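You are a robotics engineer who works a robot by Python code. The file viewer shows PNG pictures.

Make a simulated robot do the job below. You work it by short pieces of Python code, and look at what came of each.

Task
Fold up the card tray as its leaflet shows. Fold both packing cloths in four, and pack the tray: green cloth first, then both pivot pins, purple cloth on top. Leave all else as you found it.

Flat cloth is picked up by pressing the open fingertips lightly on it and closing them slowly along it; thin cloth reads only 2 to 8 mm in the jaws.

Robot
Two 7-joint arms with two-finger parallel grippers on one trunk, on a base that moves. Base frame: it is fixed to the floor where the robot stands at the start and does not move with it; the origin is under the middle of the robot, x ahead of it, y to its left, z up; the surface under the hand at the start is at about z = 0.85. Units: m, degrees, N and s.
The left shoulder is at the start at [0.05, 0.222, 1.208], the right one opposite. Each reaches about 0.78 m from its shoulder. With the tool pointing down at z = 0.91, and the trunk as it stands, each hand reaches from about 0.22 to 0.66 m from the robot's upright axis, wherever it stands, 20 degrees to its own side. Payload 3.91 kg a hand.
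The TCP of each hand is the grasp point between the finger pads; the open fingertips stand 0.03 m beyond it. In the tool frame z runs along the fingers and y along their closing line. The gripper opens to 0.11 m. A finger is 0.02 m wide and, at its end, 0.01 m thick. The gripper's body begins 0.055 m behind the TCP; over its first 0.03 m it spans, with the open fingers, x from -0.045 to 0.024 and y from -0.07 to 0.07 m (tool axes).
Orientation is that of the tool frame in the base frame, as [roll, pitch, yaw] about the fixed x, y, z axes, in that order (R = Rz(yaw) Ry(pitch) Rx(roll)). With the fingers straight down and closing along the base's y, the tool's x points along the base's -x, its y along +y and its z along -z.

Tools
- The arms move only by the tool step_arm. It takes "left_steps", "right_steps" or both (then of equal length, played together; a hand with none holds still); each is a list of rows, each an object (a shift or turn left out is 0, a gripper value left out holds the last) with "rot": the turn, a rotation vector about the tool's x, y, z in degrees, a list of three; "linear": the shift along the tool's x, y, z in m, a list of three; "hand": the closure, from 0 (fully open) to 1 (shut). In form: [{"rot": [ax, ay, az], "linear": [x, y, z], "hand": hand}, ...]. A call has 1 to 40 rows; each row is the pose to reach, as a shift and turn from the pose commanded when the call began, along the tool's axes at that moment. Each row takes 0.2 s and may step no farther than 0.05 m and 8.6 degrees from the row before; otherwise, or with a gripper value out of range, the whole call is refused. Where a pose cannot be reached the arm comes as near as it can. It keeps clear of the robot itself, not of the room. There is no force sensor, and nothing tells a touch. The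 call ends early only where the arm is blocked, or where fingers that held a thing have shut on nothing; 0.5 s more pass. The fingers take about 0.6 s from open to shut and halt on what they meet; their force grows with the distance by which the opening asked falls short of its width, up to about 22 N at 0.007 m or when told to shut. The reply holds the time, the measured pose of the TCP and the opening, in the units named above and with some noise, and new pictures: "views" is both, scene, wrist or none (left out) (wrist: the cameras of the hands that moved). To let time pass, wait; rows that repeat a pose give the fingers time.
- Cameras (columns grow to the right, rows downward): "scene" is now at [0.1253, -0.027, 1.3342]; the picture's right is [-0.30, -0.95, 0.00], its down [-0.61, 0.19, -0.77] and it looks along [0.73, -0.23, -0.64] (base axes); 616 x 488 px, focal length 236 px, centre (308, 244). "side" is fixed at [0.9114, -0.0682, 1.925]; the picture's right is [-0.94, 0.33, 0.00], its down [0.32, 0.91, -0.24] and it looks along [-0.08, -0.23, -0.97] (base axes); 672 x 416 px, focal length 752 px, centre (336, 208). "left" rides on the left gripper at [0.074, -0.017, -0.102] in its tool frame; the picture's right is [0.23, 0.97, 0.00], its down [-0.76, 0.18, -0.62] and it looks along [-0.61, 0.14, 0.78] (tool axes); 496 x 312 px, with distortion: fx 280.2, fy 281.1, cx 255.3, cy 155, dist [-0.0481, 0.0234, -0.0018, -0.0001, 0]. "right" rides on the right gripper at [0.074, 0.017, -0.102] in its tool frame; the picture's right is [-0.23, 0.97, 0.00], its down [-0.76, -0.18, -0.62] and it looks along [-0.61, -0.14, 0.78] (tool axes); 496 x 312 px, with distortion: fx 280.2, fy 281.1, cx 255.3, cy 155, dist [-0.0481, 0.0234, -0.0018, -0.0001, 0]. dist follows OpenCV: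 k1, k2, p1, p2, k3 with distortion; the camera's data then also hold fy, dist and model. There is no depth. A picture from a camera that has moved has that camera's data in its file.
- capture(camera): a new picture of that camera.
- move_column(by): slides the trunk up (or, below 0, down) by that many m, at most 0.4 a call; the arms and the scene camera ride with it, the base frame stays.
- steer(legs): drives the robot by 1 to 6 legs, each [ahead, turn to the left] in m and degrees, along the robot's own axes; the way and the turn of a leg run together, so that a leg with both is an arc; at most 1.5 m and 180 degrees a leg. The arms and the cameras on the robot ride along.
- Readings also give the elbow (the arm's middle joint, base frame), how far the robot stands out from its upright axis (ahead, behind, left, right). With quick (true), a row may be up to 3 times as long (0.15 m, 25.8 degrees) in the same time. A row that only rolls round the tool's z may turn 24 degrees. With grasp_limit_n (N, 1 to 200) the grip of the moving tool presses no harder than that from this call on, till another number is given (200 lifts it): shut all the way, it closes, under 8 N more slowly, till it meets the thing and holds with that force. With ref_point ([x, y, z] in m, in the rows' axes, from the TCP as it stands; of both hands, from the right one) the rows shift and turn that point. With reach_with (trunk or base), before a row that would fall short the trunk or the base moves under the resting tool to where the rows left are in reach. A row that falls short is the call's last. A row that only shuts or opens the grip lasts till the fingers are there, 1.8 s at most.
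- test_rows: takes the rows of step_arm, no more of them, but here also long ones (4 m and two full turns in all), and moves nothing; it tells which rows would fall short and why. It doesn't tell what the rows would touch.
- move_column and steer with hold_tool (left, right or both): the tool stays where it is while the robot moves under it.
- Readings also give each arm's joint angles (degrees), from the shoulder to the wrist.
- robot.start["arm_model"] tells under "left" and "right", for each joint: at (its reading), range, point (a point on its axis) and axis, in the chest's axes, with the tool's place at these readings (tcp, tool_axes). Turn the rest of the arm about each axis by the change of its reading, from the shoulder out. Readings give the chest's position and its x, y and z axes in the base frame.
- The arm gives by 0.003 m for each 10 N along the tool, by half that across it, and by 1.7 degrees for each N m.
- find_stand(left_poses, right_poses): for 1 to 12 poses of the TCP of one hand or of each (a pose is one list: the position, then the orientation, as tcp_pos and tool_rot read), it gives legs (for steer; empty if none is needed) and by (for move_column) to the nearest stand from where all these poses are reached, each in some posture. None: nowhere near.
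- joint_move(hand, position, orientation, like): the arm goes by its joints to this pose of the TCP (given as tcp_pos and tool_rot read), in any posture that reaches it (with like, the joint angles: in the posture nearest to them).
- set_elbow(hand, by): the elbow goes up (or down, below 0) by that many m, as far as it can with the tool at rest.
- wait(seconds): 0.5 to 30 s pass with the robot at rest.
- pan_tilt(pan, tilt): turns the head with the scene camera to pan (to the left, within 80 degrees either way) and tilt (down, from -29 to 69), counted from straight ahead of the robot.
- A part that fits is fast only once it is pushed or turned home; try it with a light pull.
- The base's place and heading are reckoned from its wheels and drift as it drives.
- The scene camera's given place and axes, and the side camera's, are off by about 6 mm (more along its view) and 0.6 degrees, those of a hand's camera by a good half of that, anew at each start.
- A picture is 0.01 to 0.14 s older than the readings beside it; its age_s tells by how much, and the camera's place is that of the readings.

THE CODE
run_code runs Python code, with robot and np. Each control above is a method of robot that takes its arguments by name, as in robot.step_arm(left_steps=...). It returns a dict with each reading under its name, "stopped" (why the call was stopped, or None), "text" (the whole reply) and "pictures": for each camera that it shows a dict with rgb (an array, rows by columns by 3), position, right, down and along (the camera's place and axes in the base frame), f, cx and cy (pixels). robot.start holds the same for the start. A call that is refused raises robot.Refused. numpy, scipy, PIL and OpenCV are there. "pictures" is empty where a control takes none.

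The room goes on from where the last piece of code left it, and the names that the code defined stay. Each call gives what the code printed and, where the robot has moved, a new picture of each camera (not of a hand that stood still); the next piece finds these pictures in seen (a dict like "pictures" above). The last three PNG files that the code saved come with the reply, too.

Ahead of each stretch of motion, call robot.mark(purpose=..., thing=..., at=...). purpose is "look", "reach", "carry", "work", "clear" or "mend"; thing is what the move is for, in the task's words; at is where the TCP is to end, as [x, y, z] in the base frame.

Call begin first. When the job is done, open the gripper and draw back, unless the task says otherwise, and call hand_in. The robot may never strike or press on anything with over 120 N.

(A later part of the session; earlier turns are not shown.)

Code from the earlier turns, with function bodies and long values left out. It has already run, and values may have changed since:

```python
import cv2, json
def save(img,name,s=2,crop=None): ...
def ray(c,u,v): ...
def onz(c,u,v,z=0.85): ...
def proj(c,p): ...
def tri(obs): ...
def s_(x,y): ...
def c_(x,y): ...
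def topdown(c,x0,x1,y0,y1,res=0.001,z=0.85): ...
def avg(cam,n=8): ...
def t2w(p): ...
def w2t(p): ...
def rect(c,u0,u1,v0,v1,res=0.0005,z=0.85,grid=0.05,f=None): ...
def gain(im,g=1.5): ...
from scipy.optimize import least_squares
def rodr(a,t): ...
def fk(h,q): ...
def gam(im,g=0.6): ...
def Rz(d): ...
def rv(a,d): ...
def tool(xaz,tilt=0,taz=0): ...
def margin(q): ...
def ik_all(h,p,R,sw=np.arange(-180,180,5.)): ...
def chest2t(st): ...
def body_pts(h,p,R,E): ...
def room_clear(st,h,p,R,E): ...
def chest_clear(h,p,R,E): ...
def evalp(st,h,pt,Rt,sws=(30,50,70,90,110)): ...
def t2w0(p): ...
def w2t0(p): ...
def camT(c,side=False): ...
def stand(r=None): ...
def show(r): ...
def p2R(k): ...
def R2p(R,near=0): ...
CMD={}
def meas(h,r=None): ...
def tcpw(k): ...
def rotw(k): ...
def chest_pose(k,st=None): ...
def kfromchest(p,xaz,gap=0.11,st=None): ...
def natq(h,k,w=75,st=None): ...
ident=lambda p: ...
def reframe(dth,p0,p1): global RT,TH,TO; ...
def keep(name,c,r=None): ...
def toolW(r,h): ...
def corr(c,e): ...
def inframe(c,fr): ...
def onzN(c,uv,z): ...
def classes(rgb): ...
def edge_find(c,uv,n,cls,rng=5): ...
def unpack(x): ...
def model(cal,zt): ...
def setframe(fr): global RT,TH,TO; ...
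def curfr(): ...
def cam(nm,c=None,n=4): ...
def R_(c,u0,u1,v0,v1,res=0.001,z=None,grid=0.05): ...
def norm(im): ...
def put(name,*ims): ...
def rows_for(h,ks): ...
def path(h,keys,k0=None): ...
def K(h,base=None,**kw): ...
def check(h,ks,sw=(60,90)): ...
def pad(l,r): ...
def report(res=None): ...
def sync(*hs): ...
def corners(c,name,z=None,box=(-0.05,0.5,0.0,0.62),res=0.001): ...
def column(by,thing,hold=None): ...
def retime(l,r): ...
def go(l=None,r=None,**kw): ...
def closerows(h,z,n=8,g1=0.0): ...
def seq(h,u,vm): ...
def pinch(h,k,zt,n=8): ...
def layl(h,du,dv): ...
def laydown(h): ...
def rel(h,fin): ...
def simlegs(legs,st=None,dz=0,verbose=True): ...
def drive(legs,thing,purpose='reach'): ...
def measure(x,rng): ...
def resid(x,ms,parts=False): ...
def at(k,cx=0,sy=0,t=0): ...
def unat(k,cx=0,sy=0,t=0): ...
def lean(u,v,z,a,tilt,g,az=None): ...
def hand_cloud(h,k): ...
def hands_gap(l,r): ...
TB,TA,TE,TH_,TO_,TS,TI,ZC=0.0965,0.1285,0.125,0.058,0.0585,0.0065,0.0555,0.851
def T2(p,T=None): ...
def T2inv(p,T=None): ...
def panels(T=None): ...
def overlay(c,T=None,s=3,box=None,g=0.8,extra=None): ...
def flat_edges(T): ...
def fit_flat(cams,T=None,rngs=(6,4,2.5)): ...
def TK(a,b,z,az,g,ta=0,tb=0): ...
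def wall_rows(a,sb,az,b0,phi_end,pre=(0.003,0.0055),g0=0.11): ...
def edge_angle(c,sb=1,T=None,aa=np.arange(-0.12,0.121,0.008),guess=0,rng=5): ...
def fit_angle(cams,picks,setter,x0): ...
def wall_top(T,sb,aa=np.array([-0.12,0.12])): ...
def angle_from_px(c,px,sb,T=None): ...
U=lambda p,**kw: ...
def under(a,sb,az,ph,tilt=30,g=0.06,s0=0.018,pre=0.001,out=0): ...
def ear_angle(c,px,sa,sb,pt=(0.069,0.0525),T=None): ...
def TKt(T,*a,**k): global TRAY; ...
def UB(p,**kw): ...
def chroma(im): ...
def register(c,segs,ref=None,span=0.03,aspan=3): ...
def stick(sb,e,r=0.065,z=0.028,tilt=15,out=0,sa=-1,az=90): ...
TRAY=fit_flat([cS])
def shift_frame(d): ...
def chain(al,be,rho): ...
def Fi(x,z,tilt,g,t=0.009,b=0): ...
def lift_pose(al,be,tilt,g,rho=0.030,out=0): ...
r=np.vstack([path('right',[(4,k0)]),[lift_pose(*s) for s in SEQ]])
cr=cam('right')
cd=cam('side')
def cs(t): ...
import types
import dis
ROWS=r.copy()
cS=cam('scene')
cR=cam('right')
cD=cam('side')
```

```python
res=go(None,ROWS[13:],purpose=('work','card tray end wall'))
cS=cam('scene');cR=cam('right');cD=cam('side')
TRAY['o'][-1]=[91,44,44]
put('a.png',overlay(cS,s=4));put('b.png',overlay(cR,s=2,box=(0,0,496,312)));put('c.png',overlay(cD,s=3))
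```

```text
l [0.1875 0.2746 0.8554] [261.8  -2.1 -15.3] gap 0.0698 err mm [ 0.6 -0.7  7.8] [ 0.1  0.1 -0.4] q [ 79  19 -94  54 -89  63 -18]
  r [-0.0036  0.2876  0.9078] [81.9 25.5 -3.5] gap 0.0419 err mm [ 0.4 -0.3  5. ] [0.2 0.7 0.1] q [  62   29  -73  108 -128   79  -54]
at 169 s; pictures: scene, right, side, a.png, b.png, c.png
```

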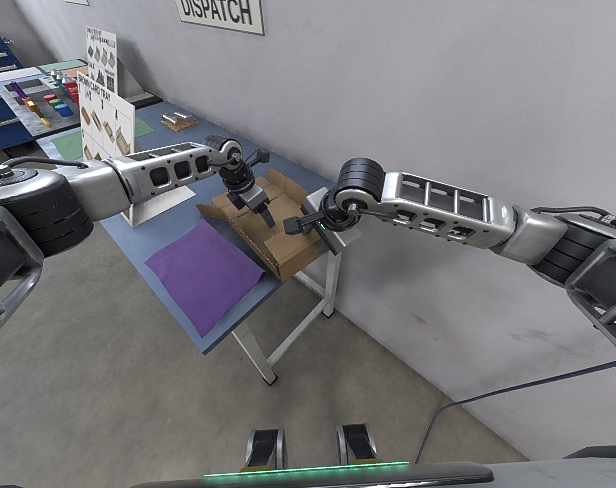

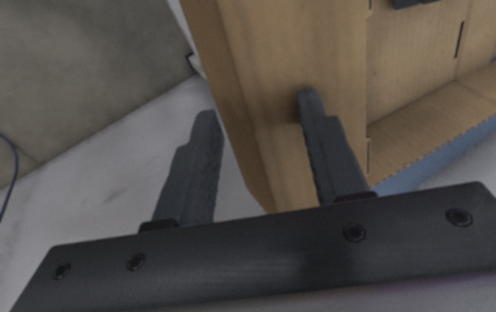

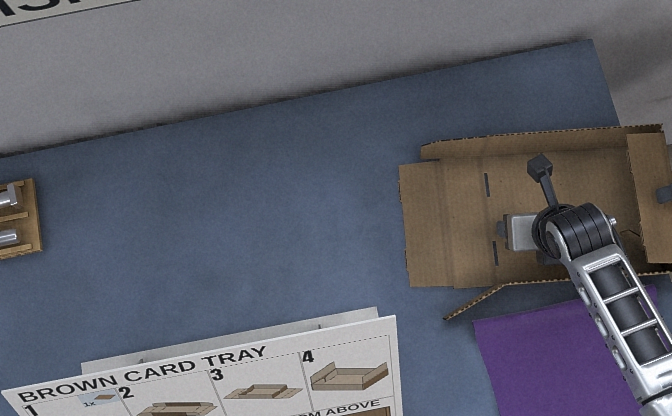

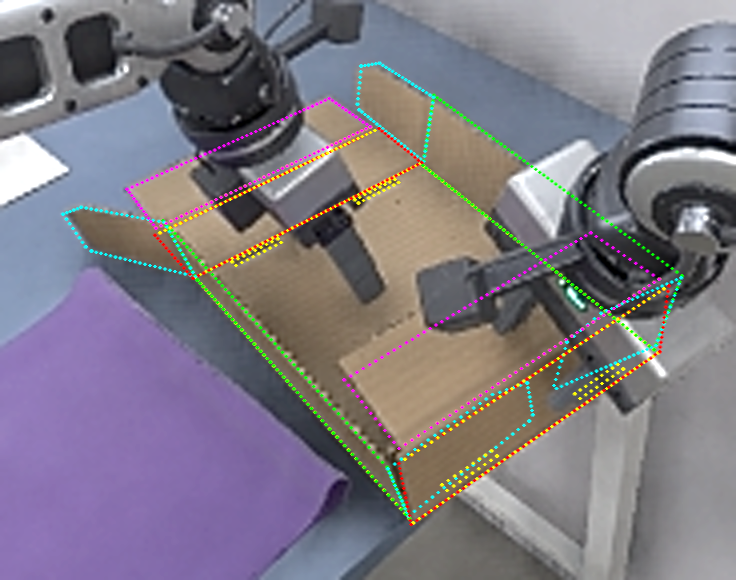

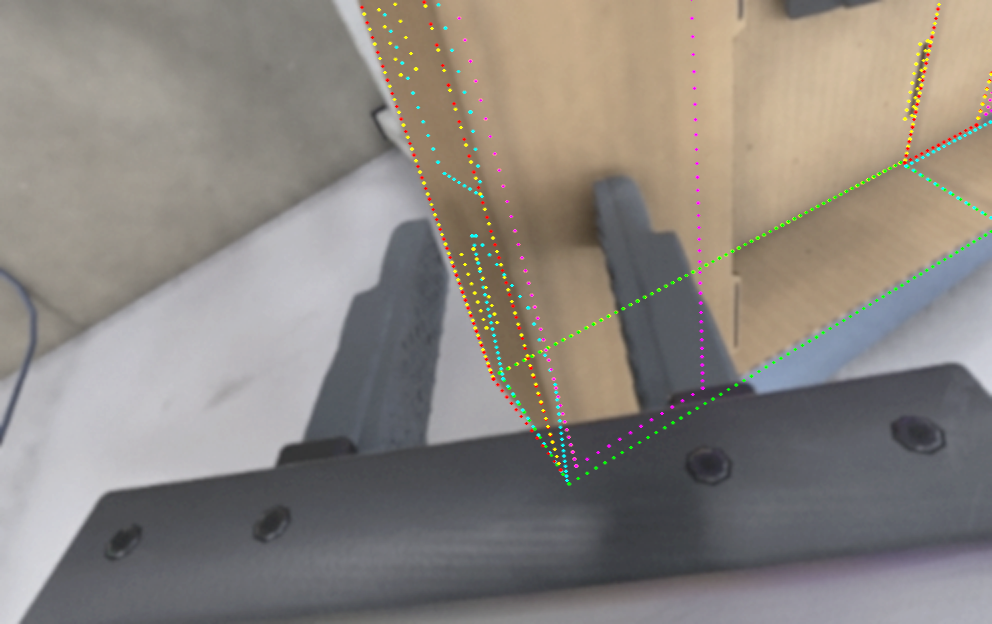

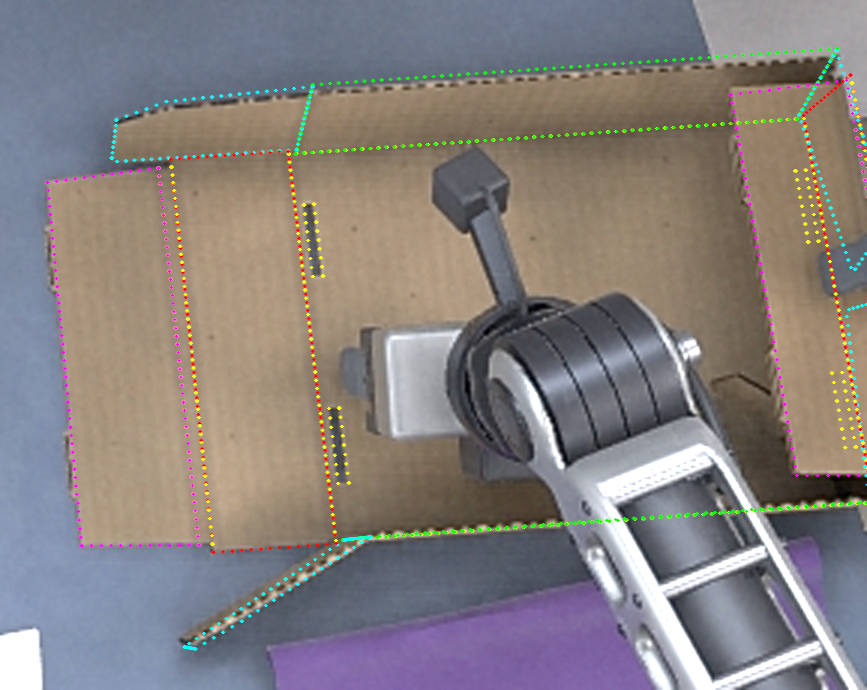

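```python
def zoom(c,box,s=6,g=0.6): return cv2.resize(gam(c['rgb'][box[1]:box[3],box[0]:box[2]],g),None,fx=s,fy=s,interpolation=cv2.INTER_CUBIC)
cD=cam('side',n=8);cS=cam('scene',n=8);cL=cam('left')
put('a.png',zoom(cD,(560,110,672,300),5));put('b.png',zoom(cS,(230,170,370,295),7));put('c.png',overlay(cL,s=2,box=(0,0,496,312)))
```

```text
at 169 s; pictures: a.png, b.png, c.png
```

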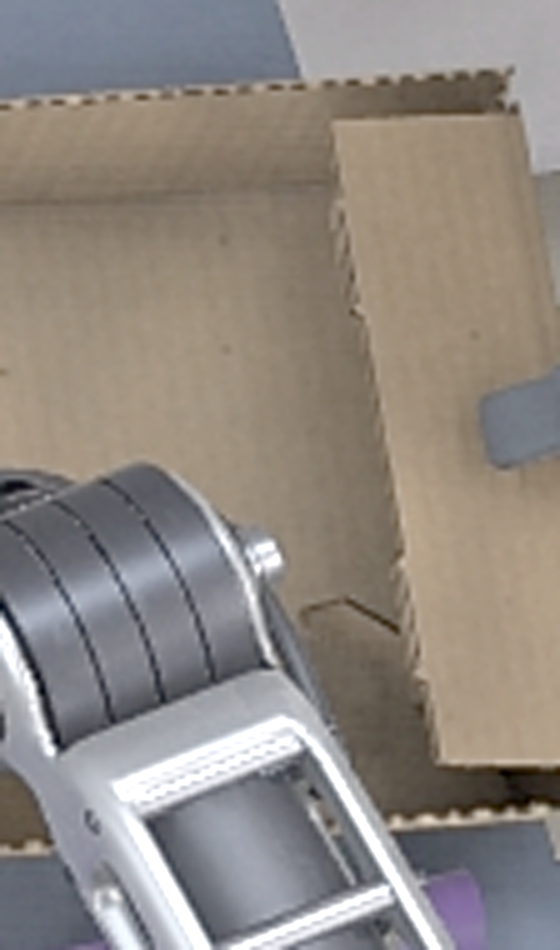

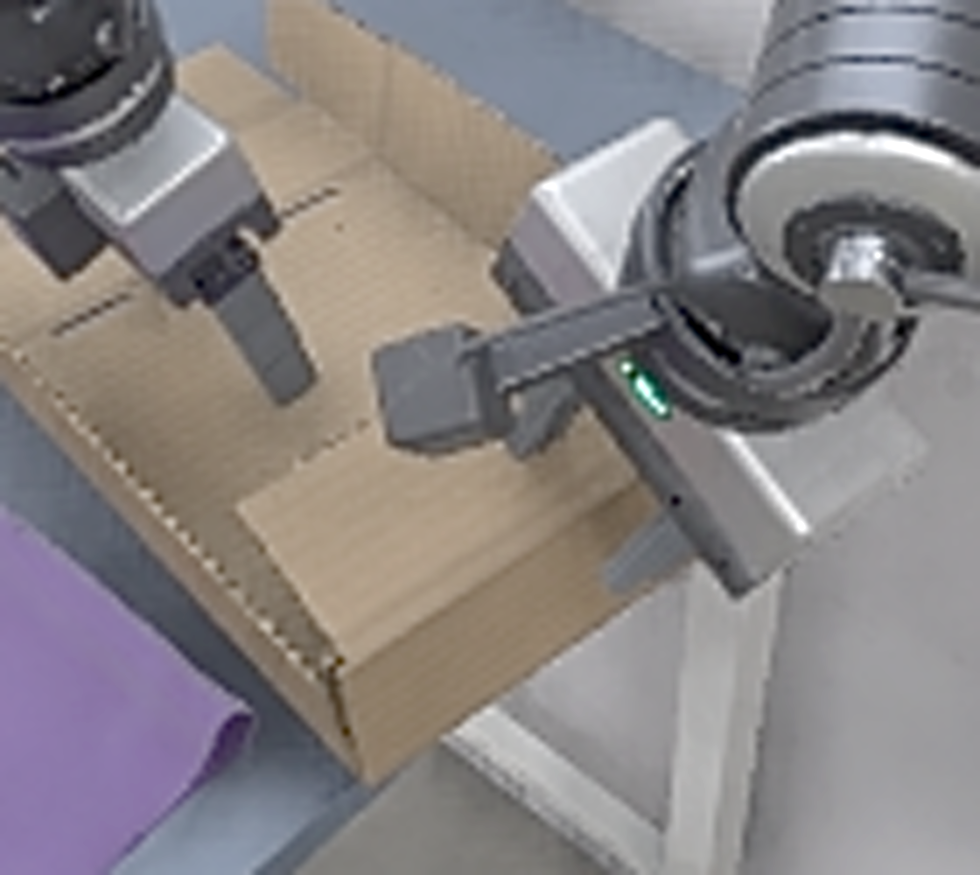

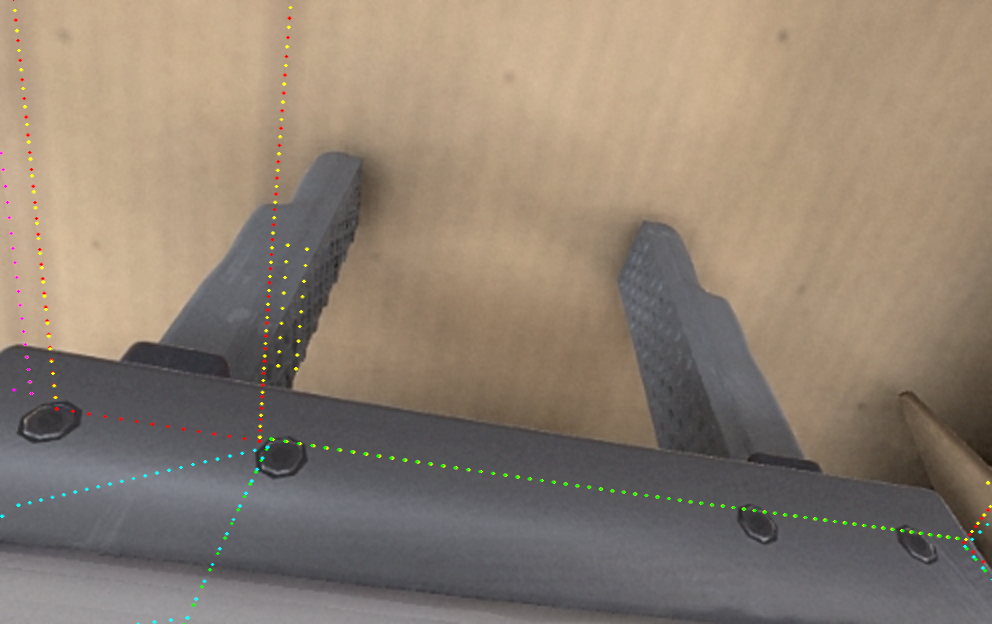

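```python
for px in [(560+345/5,110+598/5),(560+303/5,110+611/5)]:
    for pt in [(0.069,0.0525),(0.092,0.040),(0.092,0.0075)]:
        print(px,pt,ear_angle(cD,np.array(px)-0.4,-1,1,pt))
for pt in [(0.069,0.0525),(0.092,0.040),(0.092,0.0075)]:
    print('left',pt,ear_angle(cL,np.array([905/2,392/2])-0.25,-1,1,pt))
# inner wall corners
def fitflap(obs,x0=(90,40,40),sa=-1):
    def fn(x):
        T=dict(TRAY);T['o']=dict(TRAY['o']);T['o'][sa]=[x[0],x[1]/2,x[1]/2];P=panels(T);o=[]
        for c,nm,i,px in obs: o+=list(proj(c,P[nm,sa][i])[0]-px)
        return o
    s=least_squares(fn,[x0[0],x0[1]+x0[2]]);return s.x,np.round(s.fun,1)
zD=lambda x,y:np.array([560+x/5,110+y/5])-0.4
zS=lambda x,y:np.array([230+x/7,170+y/7])-0.43
print(fitflap([(cD,'i',1,zD(334,121)),(cD,'i',2,zD(440,763)),(cD,'i',0,zD(512,114)),(cS,'i',2,zS(238,510)),(cS,'o',2,zS(345,662))]))
print('back wall',angle_from_px(cD,zD(450,75),-1),angle_from_px(cD,zD(100,101),-1),'front',angle_from_px(cD,zD(480,815),1))
print(T2inv(unat(meas('right'),0,1,0.009)[:3])+[TA,0,0],T2inv(unat(meas('right'),0,-1,0.0)[:3])+[TA,0,0], ZC)
```

```text
(629.0, 229.6) (0.069, 0.0525) (np.float64(139.0), np.float64(20.7))
(629.0, 229.6) (0.092, 0.04) (np.float64(138.0), np.float64(1.1))
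(629.0, 229.6) (0.092, 0.0075) (np.float64(131.5), np.float64(4.3))
(620.6, 232.2) (0.069, 0.0525) (np.float64(145.0), np.float64(26.5))
(620.6, 232.2) (0.092, 0.04) (np.float64(143.5), np.float64(6.7))
(620.6, 232.2) (0.092, 0.0075) (np.float64(138.0), np.float64(0.5))
left (0.069, 0.0525) (np.float64(150.0), np.float64(114.5))
left (0.092, 0.04) (np.float64(144.5), np.float64(61.1))
left (0.092, 0.0075) (np.float64(139.0), np.float64(4.4))
(array([95.3971, 74.2867]), array([-0.4,  0.3,  0.7, -0.2, -0.4, -0.9, -0.5,  0.4, -1.9,  1.9]))
back wall [np.float64(79.0)] [np.float64(79.5)] front [np.float64(83.25)]
[ 0.0354 -0.0001  0.0698] [-0.0104 -0.0003  0.0477] 0.851
at 169 s; pictures: none, as the robot has not moved
```

```python
def xz(k,sy=1,t=0.002):
    p=T2inv(unat(k,0,sy,t)[:3]);return np.array([p[0]+TA,p[2]+0.001])
print('cmd',xz(CMD['right']),'meas',xz(meas('right')),[ (rho,chain(95.4,74.3,rho)[0]) for rho in(0.018,0.02,0.022)])
p0=xz(CMD['right']);d=chain(87,82,0.02)[0]-chain(95.4,74.3,0.02)[0];print(d)
k1=Fi(p0[0]+d[0]-0.001,p0[1]+d[1],26,0.036,t=0.002);print(xz(k1,-1,0))
rr=path('right',[(3,k1)])
res=go(None,rr,purpose=('work','card tray end wall'))
def look3(s=4):
    global cS,cR,cD
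    cS=cam('scene',n=6);cR=cam('right');cD=cam('side',n=6)
    put('a.png',zoom(cD,(560,110,672,300),5));put('b.png',zoom(cS,(230,170,370,295),7));put('c.png',overlay(cR,s=2,box=(0,0,496,312)))
TRAY['o'][-1]=[87,41,41];TRAY['w'][-1]=79
look3();print(xz(meas('right')),xz(meas('right'),-1,0))
```

```text
cmd [0.0293 0.0627] meas [0.0291 0.0677] [(0.018, array([0.0274, 0.0682])), (0.02, array([0.0294, 0.0686])), (0.022, array([0.0314, 0.0689]))]
[-0.009   0.0008]
[-0.0149  0.0467]
  l [0.1875 0.2746 0.8554] [261.8  -2.1 -15.3] gap 0.0698 err mm [ 0.6 -0.7  7.8] [ 0.1  0.1 -0.4] q [ 79  19 -94  54 -89  63 -18]
  r [-0.0076  0.2881  0.9096] [82.  26.4 -3.9] gap 0.0371 err mm [ 3.  -0.7  5. ] [ 0.3  0.7 -0.1] q [  61   30  -73  110 -129   78  -53]
[0.0227 0.0688] [-0.0122  0.0513]
at 170 s; pictures: scene, right, side, a.png, b.png, c.png
```

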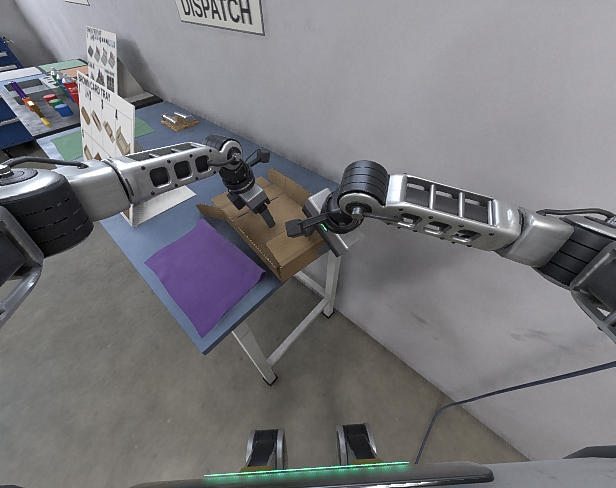

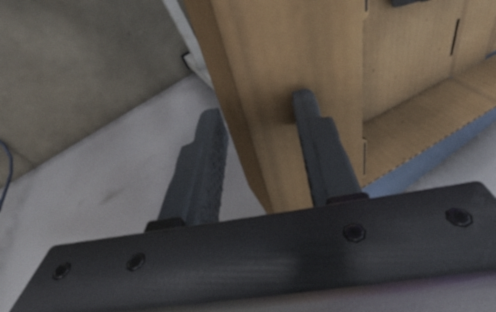

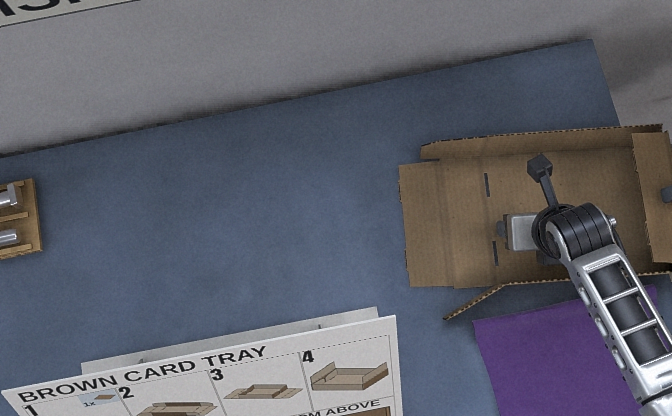

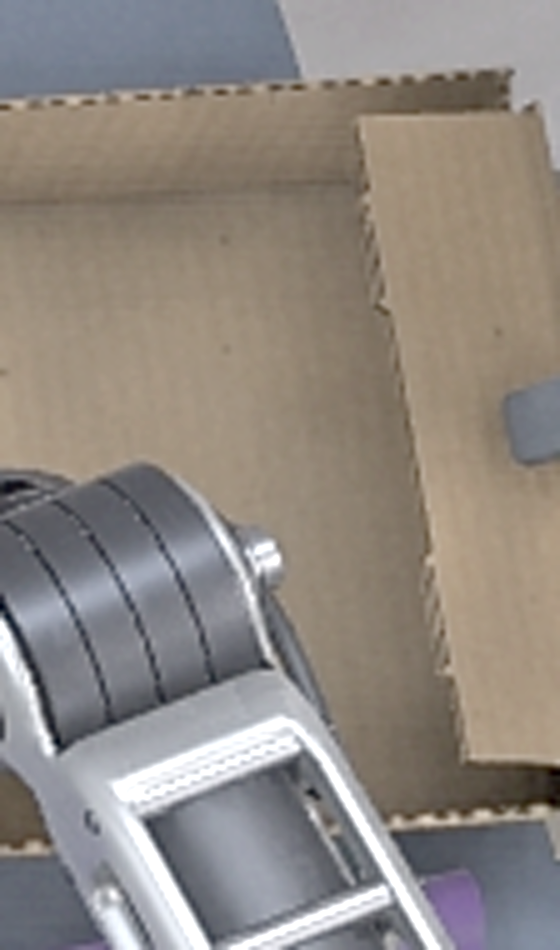

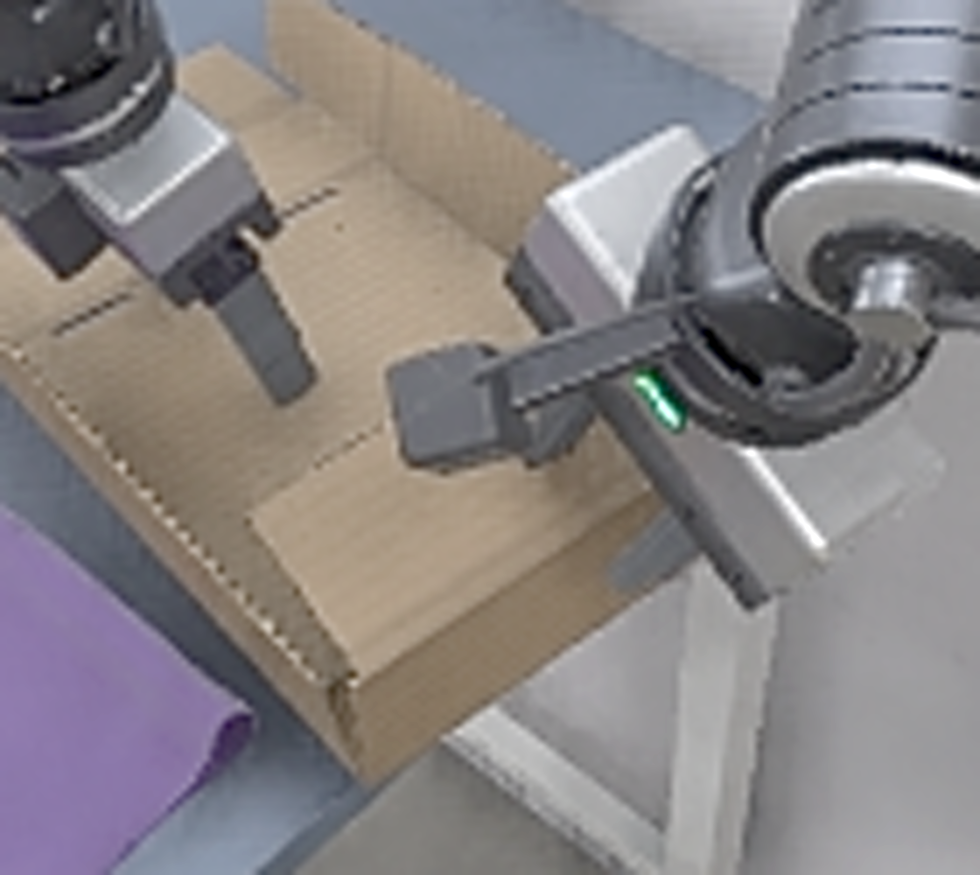

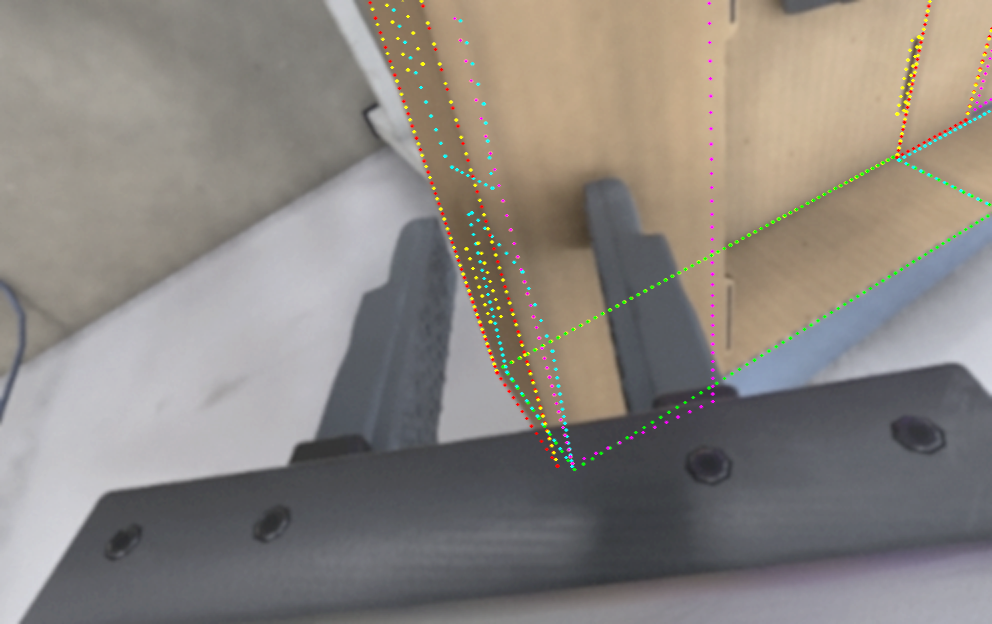

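```python
print(fitflap([(cD,'i',1,zD(358,118)),(cD,'i',2,zD(467,760)),(cD,'i',0,zD(535,112)),(cS,'i',2,zS(249,518)),(cS,'o',2,zS(357,680))]))
print('back wall',angle_from_px(cD,zD(450,75),-1),'front',angle_from_px(cD,zD(480,815),1))
cL=cam('left');put('a.png',zoom(cL,(300,100,496,312),4))
print(xz(CMD['right']),chain(89,80,0.021))
```

```text
(array([89.4853, 79.22  ]), array([-0.1,  0.2,  0.6, -0.1, -0.4, -0.9, -0.4,  0.7, -1.9,  1.2]))
back wall [np.float64(79.0)] front [np.float64(83.25)]
[0.0192 0.0634] (array([0.0235, 0.0695]), array([0.9816, 0.1908]))
at 170 s; pictures: a.png
```

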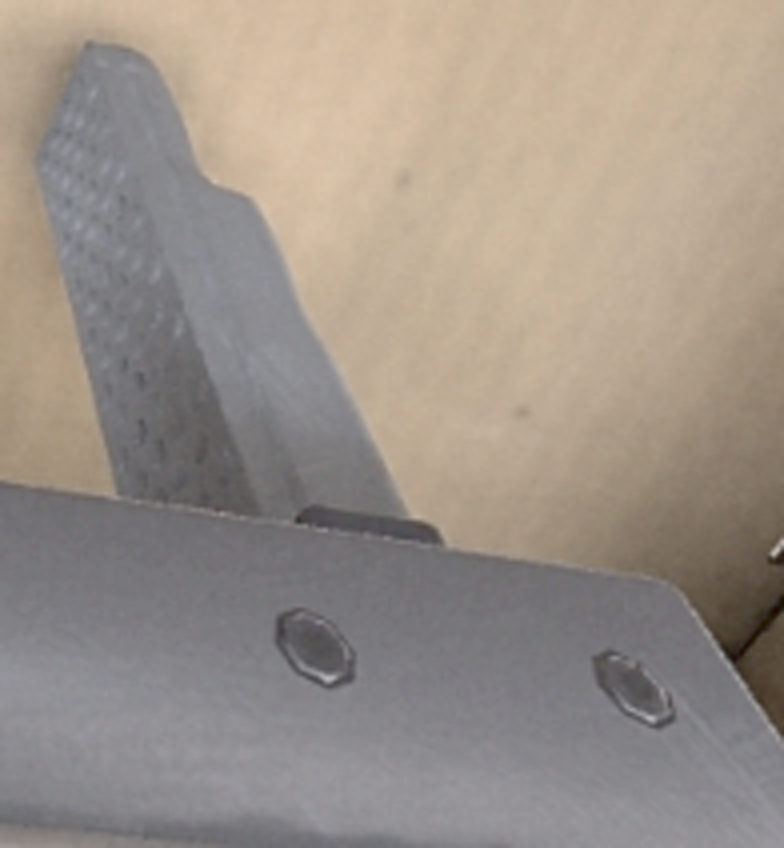

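```python
def fold_pose(al,be,rho,tilt,xo,off):
    p=chain(al,be,rho)[0]+off;c,s=cs(tilt);g=max(0,(p[0]-0.002*c-xo)/c)
    return Fi(p[0],p[1],tilt,g,t=0.002)
rr=np.array([fold_pose(88.5,88,0.0205,26,-0.012,(-0.0035,-0.006)),fold_pose(88.5,100,0.0205,25,-0.008,(-0.0035,-0.0062)),fold_pose(88.5,113,0.021,24,-0.005,(-0.0035,-0.006)),fold_pose(88.5,126,0.0215,22,-0.003,(-0.004,-0.0058))])
for k in rr: print(xz(k),xz(k,-1,0),k[6])
res=go(None,rr,purpose=('work','card tray inner wall'))
TRAY['o'][-1]=[88.5,63,63]
look3();print(xz(meas('right')),xz(meas('right'),-1,0))
```

```text
[0.0198 0.0605] [-0.012  0.045] 0.03333701611885507
[0.0203 0.0555] [-0.008   0.0424] 0.029180903136192593
[0.0202 0.0504] [-0.005   0.0392] 0.025583090425778086
[0.0185 0.0454] [-0.003   0.0368] 0.02115191204296807
  l [0.1875 0.2746 0.8554] [261.8  -2.1 -15.4] gap 0.0698 err mm [ 0.6 -0.7  7.8] [ 0.1  0.1 -0.5] q [ 79  19 -94  54 -89  63 -18]
  r [-0.0029  0.2875  0.9003] [81.7 22.9 -3.5] gap 0.0234 err mm [ 2.2 -0.5  9.6] [ 0.   1.2 -0.4] q [  62   28  -74  106 -126   80  -54]
[0.0217 0.0557] [-0.0017  0.0457]
at 171 s; pictures: scene, right, side, a.png, b.png, c.png
```

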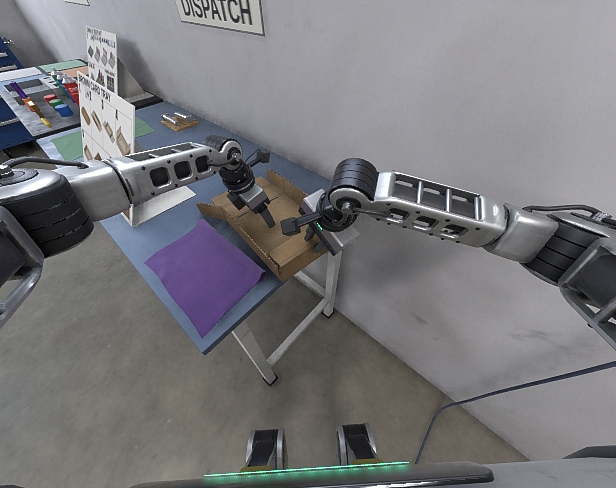

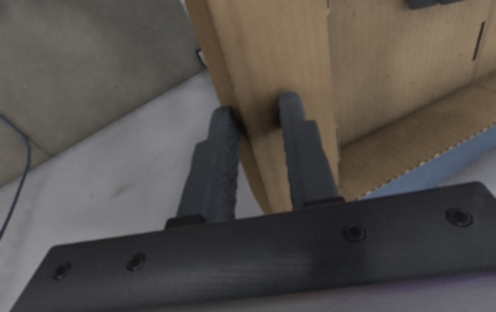

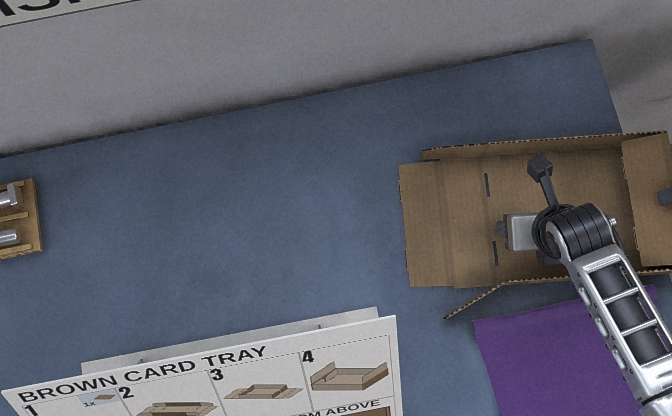

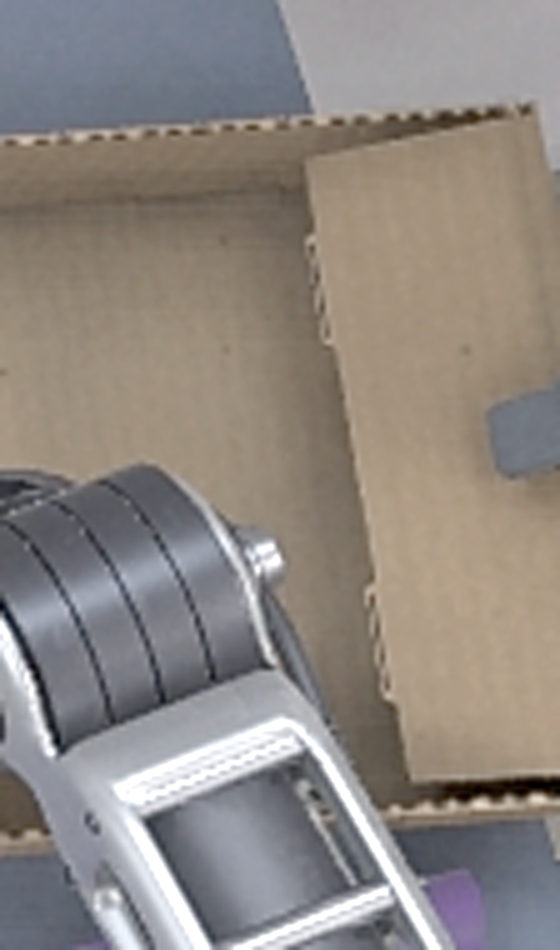

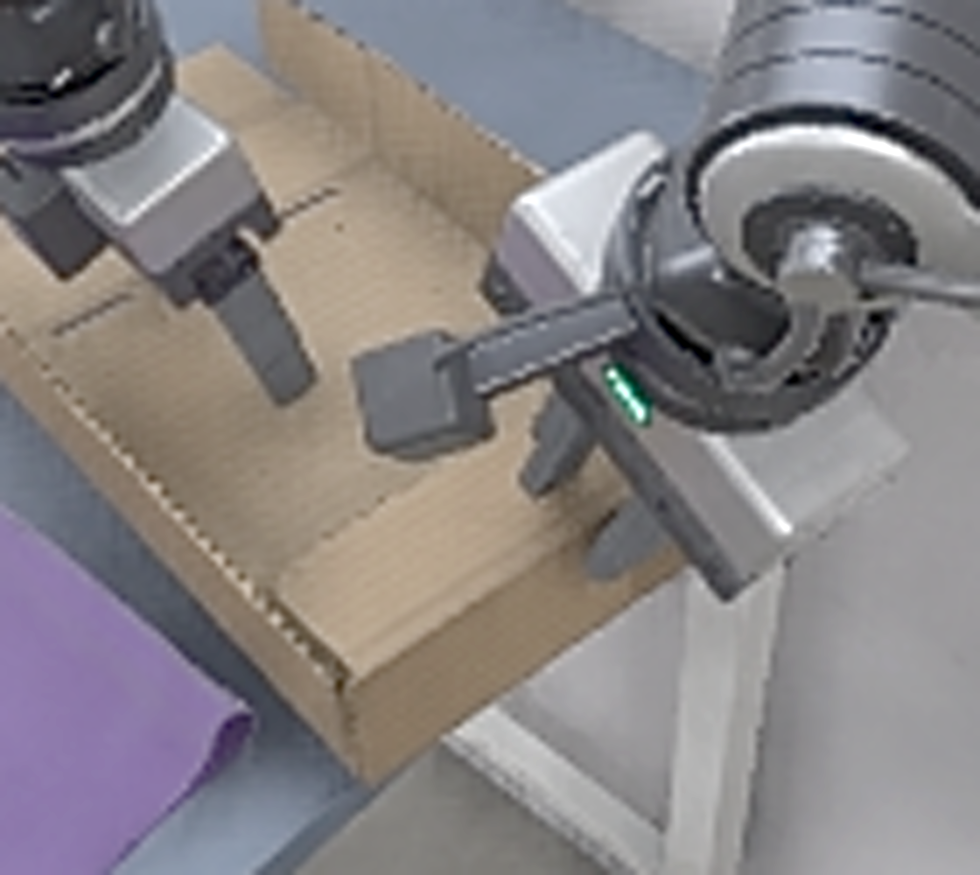

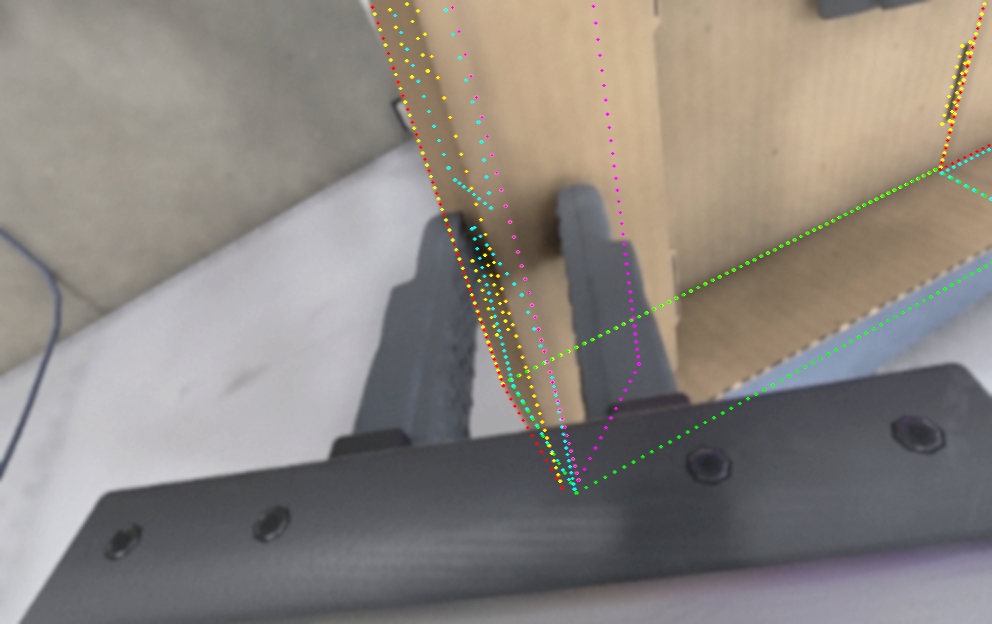

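```python
print(fitflap([(cD,'i',1,zD(306,158)),(cD,'i',2,zD(412,779)),(cD,'i',0,zD(522,113)),(cS,'i',2,zS(278,579)),(cS,'o',2,zS(355,683))]))
print('back wall',angle_from_px(cD,zD(400,116),-1),angle_from_px(cD,zD(100,137),-1),'front',angle_from_px(cD,zD(480,802),1))
for be in(110,115,120): print(be,chain(89,be,0.021))
cL=cam('left');put('a.png',zoom(cL,(300,100,496,312),4))
```

```text
(array([ 91.909 , 109.4523]), array([ 1. ,  0. ,  1.3,  0.3, -0.9, -0.6, -2.6,  1.1, -2.3, -0.1]))
back wall [np.float64(90.5)] [np.float64(90.5)] front [np.float64(86.75)]
110 (array([0.0244, 0.0574]), array([ 0.9455, -0.3256]))
115 (array([0.024 , 0.0555]), array([ 0.9135, -0.4067]))
120 (array([0.0234, 0.0535]), array([ 0.8746, -0.4848]))
at 171 s; pictures: a.png
```

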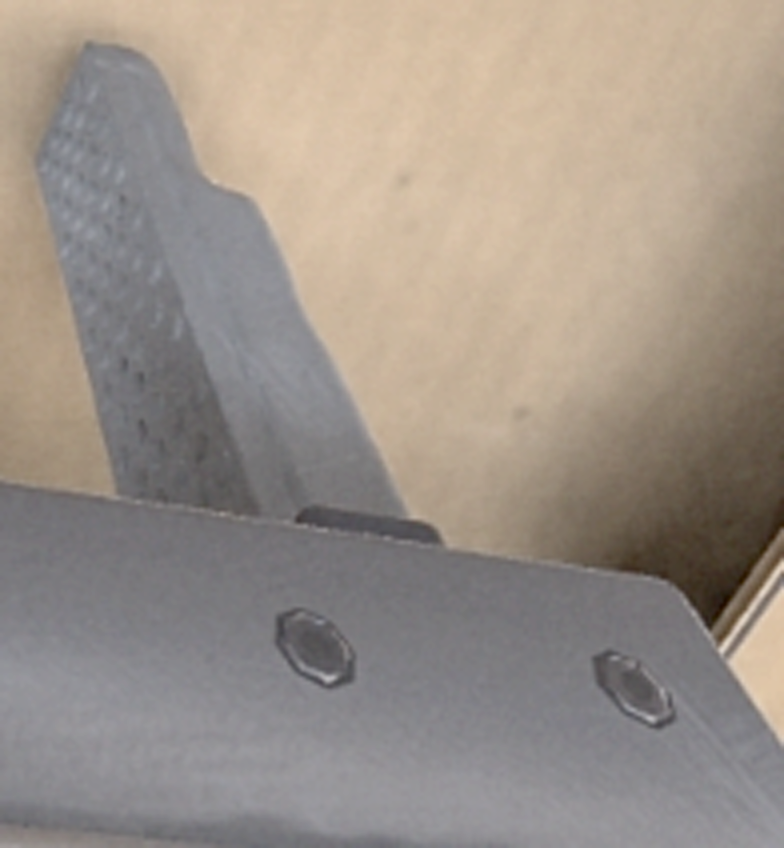

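```python
def fp(x,z,tilt,xo):
    c,s=cs(tilt);return Fi(x,z,tilt,max(0,(x-0.002*c-xo)/c),t=0.002)
rr=np.array([fp(0.0172,0.0428,22,-0.0035),fp(0.0155,0.0405,21,-0.004)])
res=go(None,rr,purpose=('work','card tray inner wall'))
TRAY['o'][-1]=[88.5,63,63];TRAY['w']={1:87,-1:90}
look3();print(xz(meas('right')),xz(meas('right'),-1,0),rr[-1][6])
```

```text
l [0.1875 0.2746 0.8554] [261.8  -2.1 -15.4] gap 0.0698 err mm [ 0.6 -0.7  7.8] [ 0.1  0.1 -0.5] q [ 79  19 -94  54 -89  63 -18]
  r [-0.0029  0.2875  0.9   ] [81.8 22.8 -3.4] gap 0.023 err mm [ 4.2 -0.8 13.6] [ 0.1  2.  -0.3] q [  62   28  -74  106 -126   80  -55]
[0.0215 0.0553] [-0.0015  0.0455] 0.018887327375922067
at 172 s; pictures: scene, side, a.png, b.png, c.png
```

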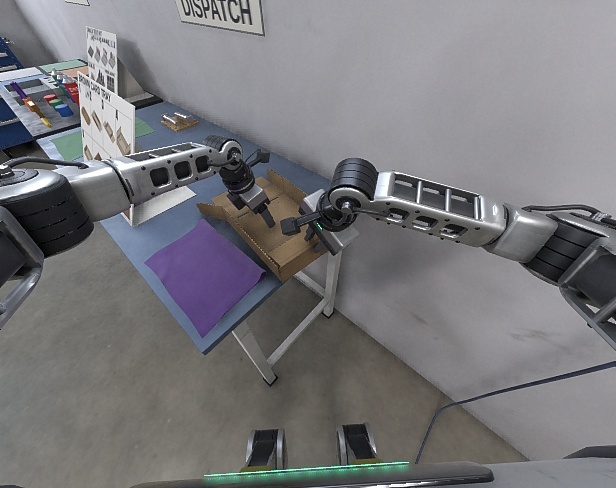

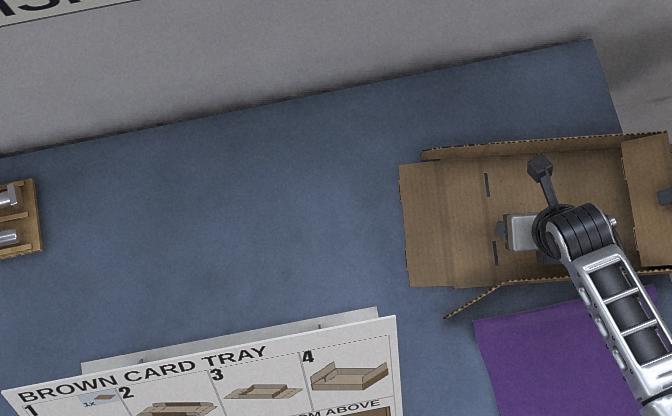

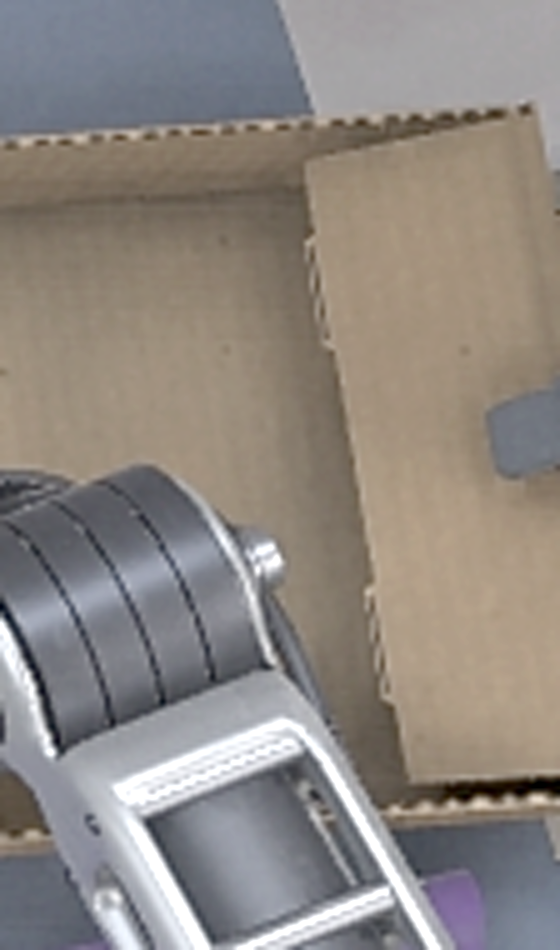

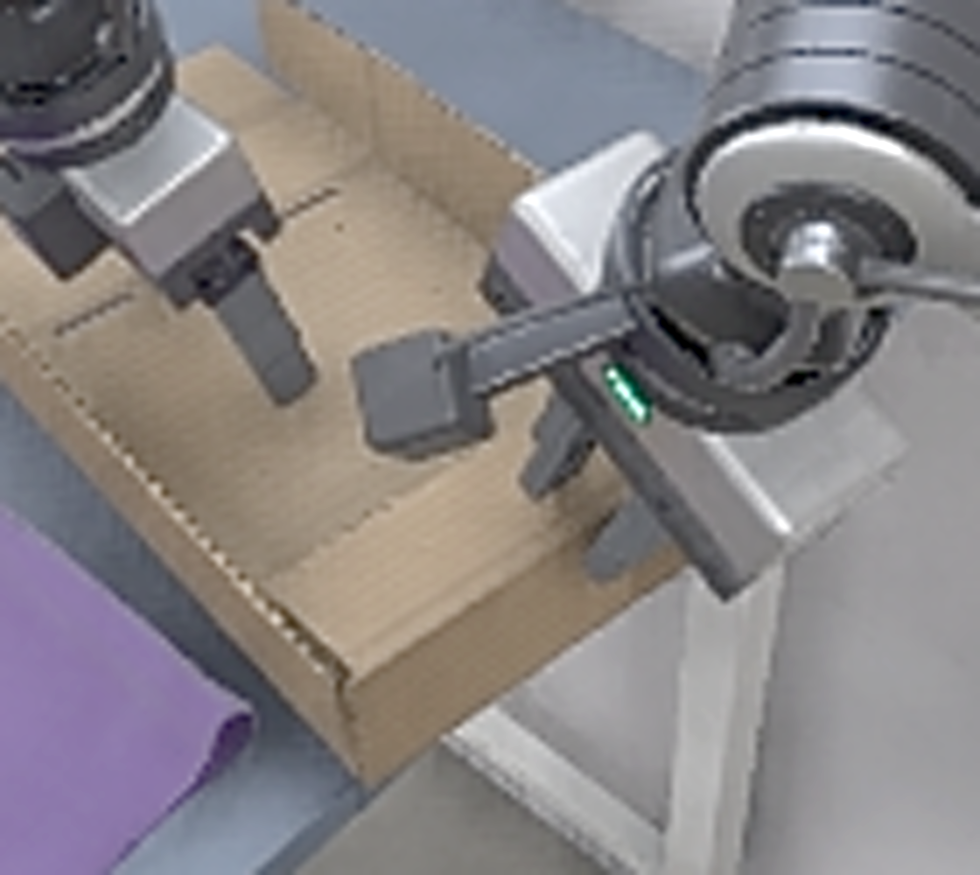

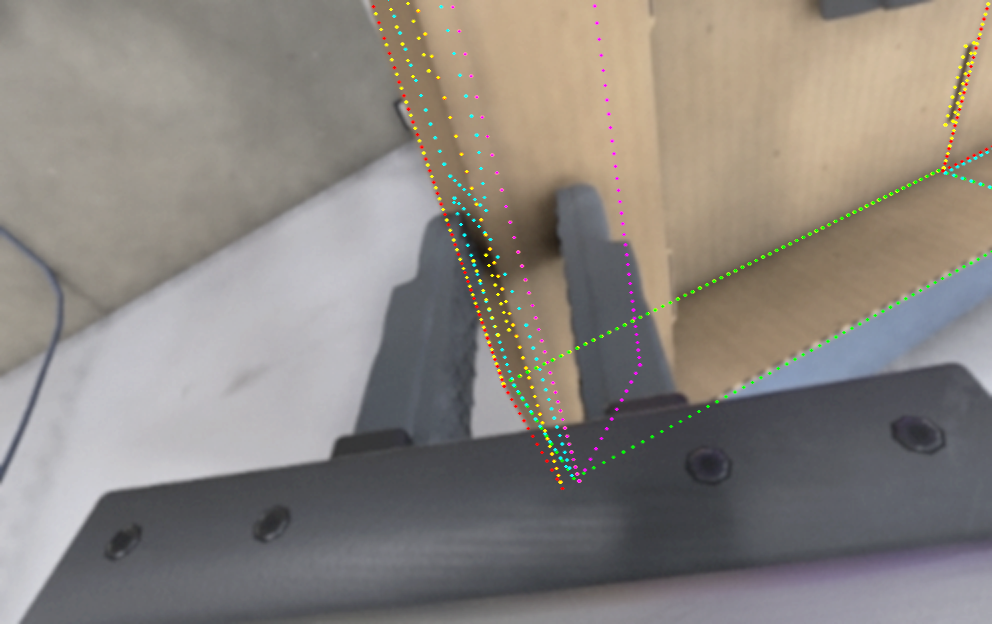

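```python
rr=np.array([fp(0.0185,0.049,23,-0.005),fp(0.0195,0.056,24,-0.007),fp(0.0195,0.0605,25,-0.009),fp(0.0195,0.056,24,-0.007),fp(0.0185,0.049,23,-0.005),fp(0.0172,0.0435,22,-0.0035)])
res=go(None,rr,purpose=('mend','card tray inner wall'))
look3();print(xz(meas('right')),xz(meas('right'),-1,0),rr[-1][6])
```

```text
l [0.1873 0.2745 0.8554] [261.8  -2.1 -15.4] gap 0.0698 err mm [ 0.4 -0.8  7.8] [ 0.1  0.1 -0.5] q [ 79  19 -94  54 -89  63 -18]
  r [-0.0044  0.2878  0.8992] [81.9 23.1 -3.4] gap 0.0227 err mm [ 1.6 -0.3 10.3] [ 0.2  1.3 -0.2] q [  62   28  -74  106 -127   80  -54]
[0.0198 0.0545] [-0.0029  0.0448] 0.020325669173425976
at 174 s; pictures: scene, side, a.png, b.png, c.png
```

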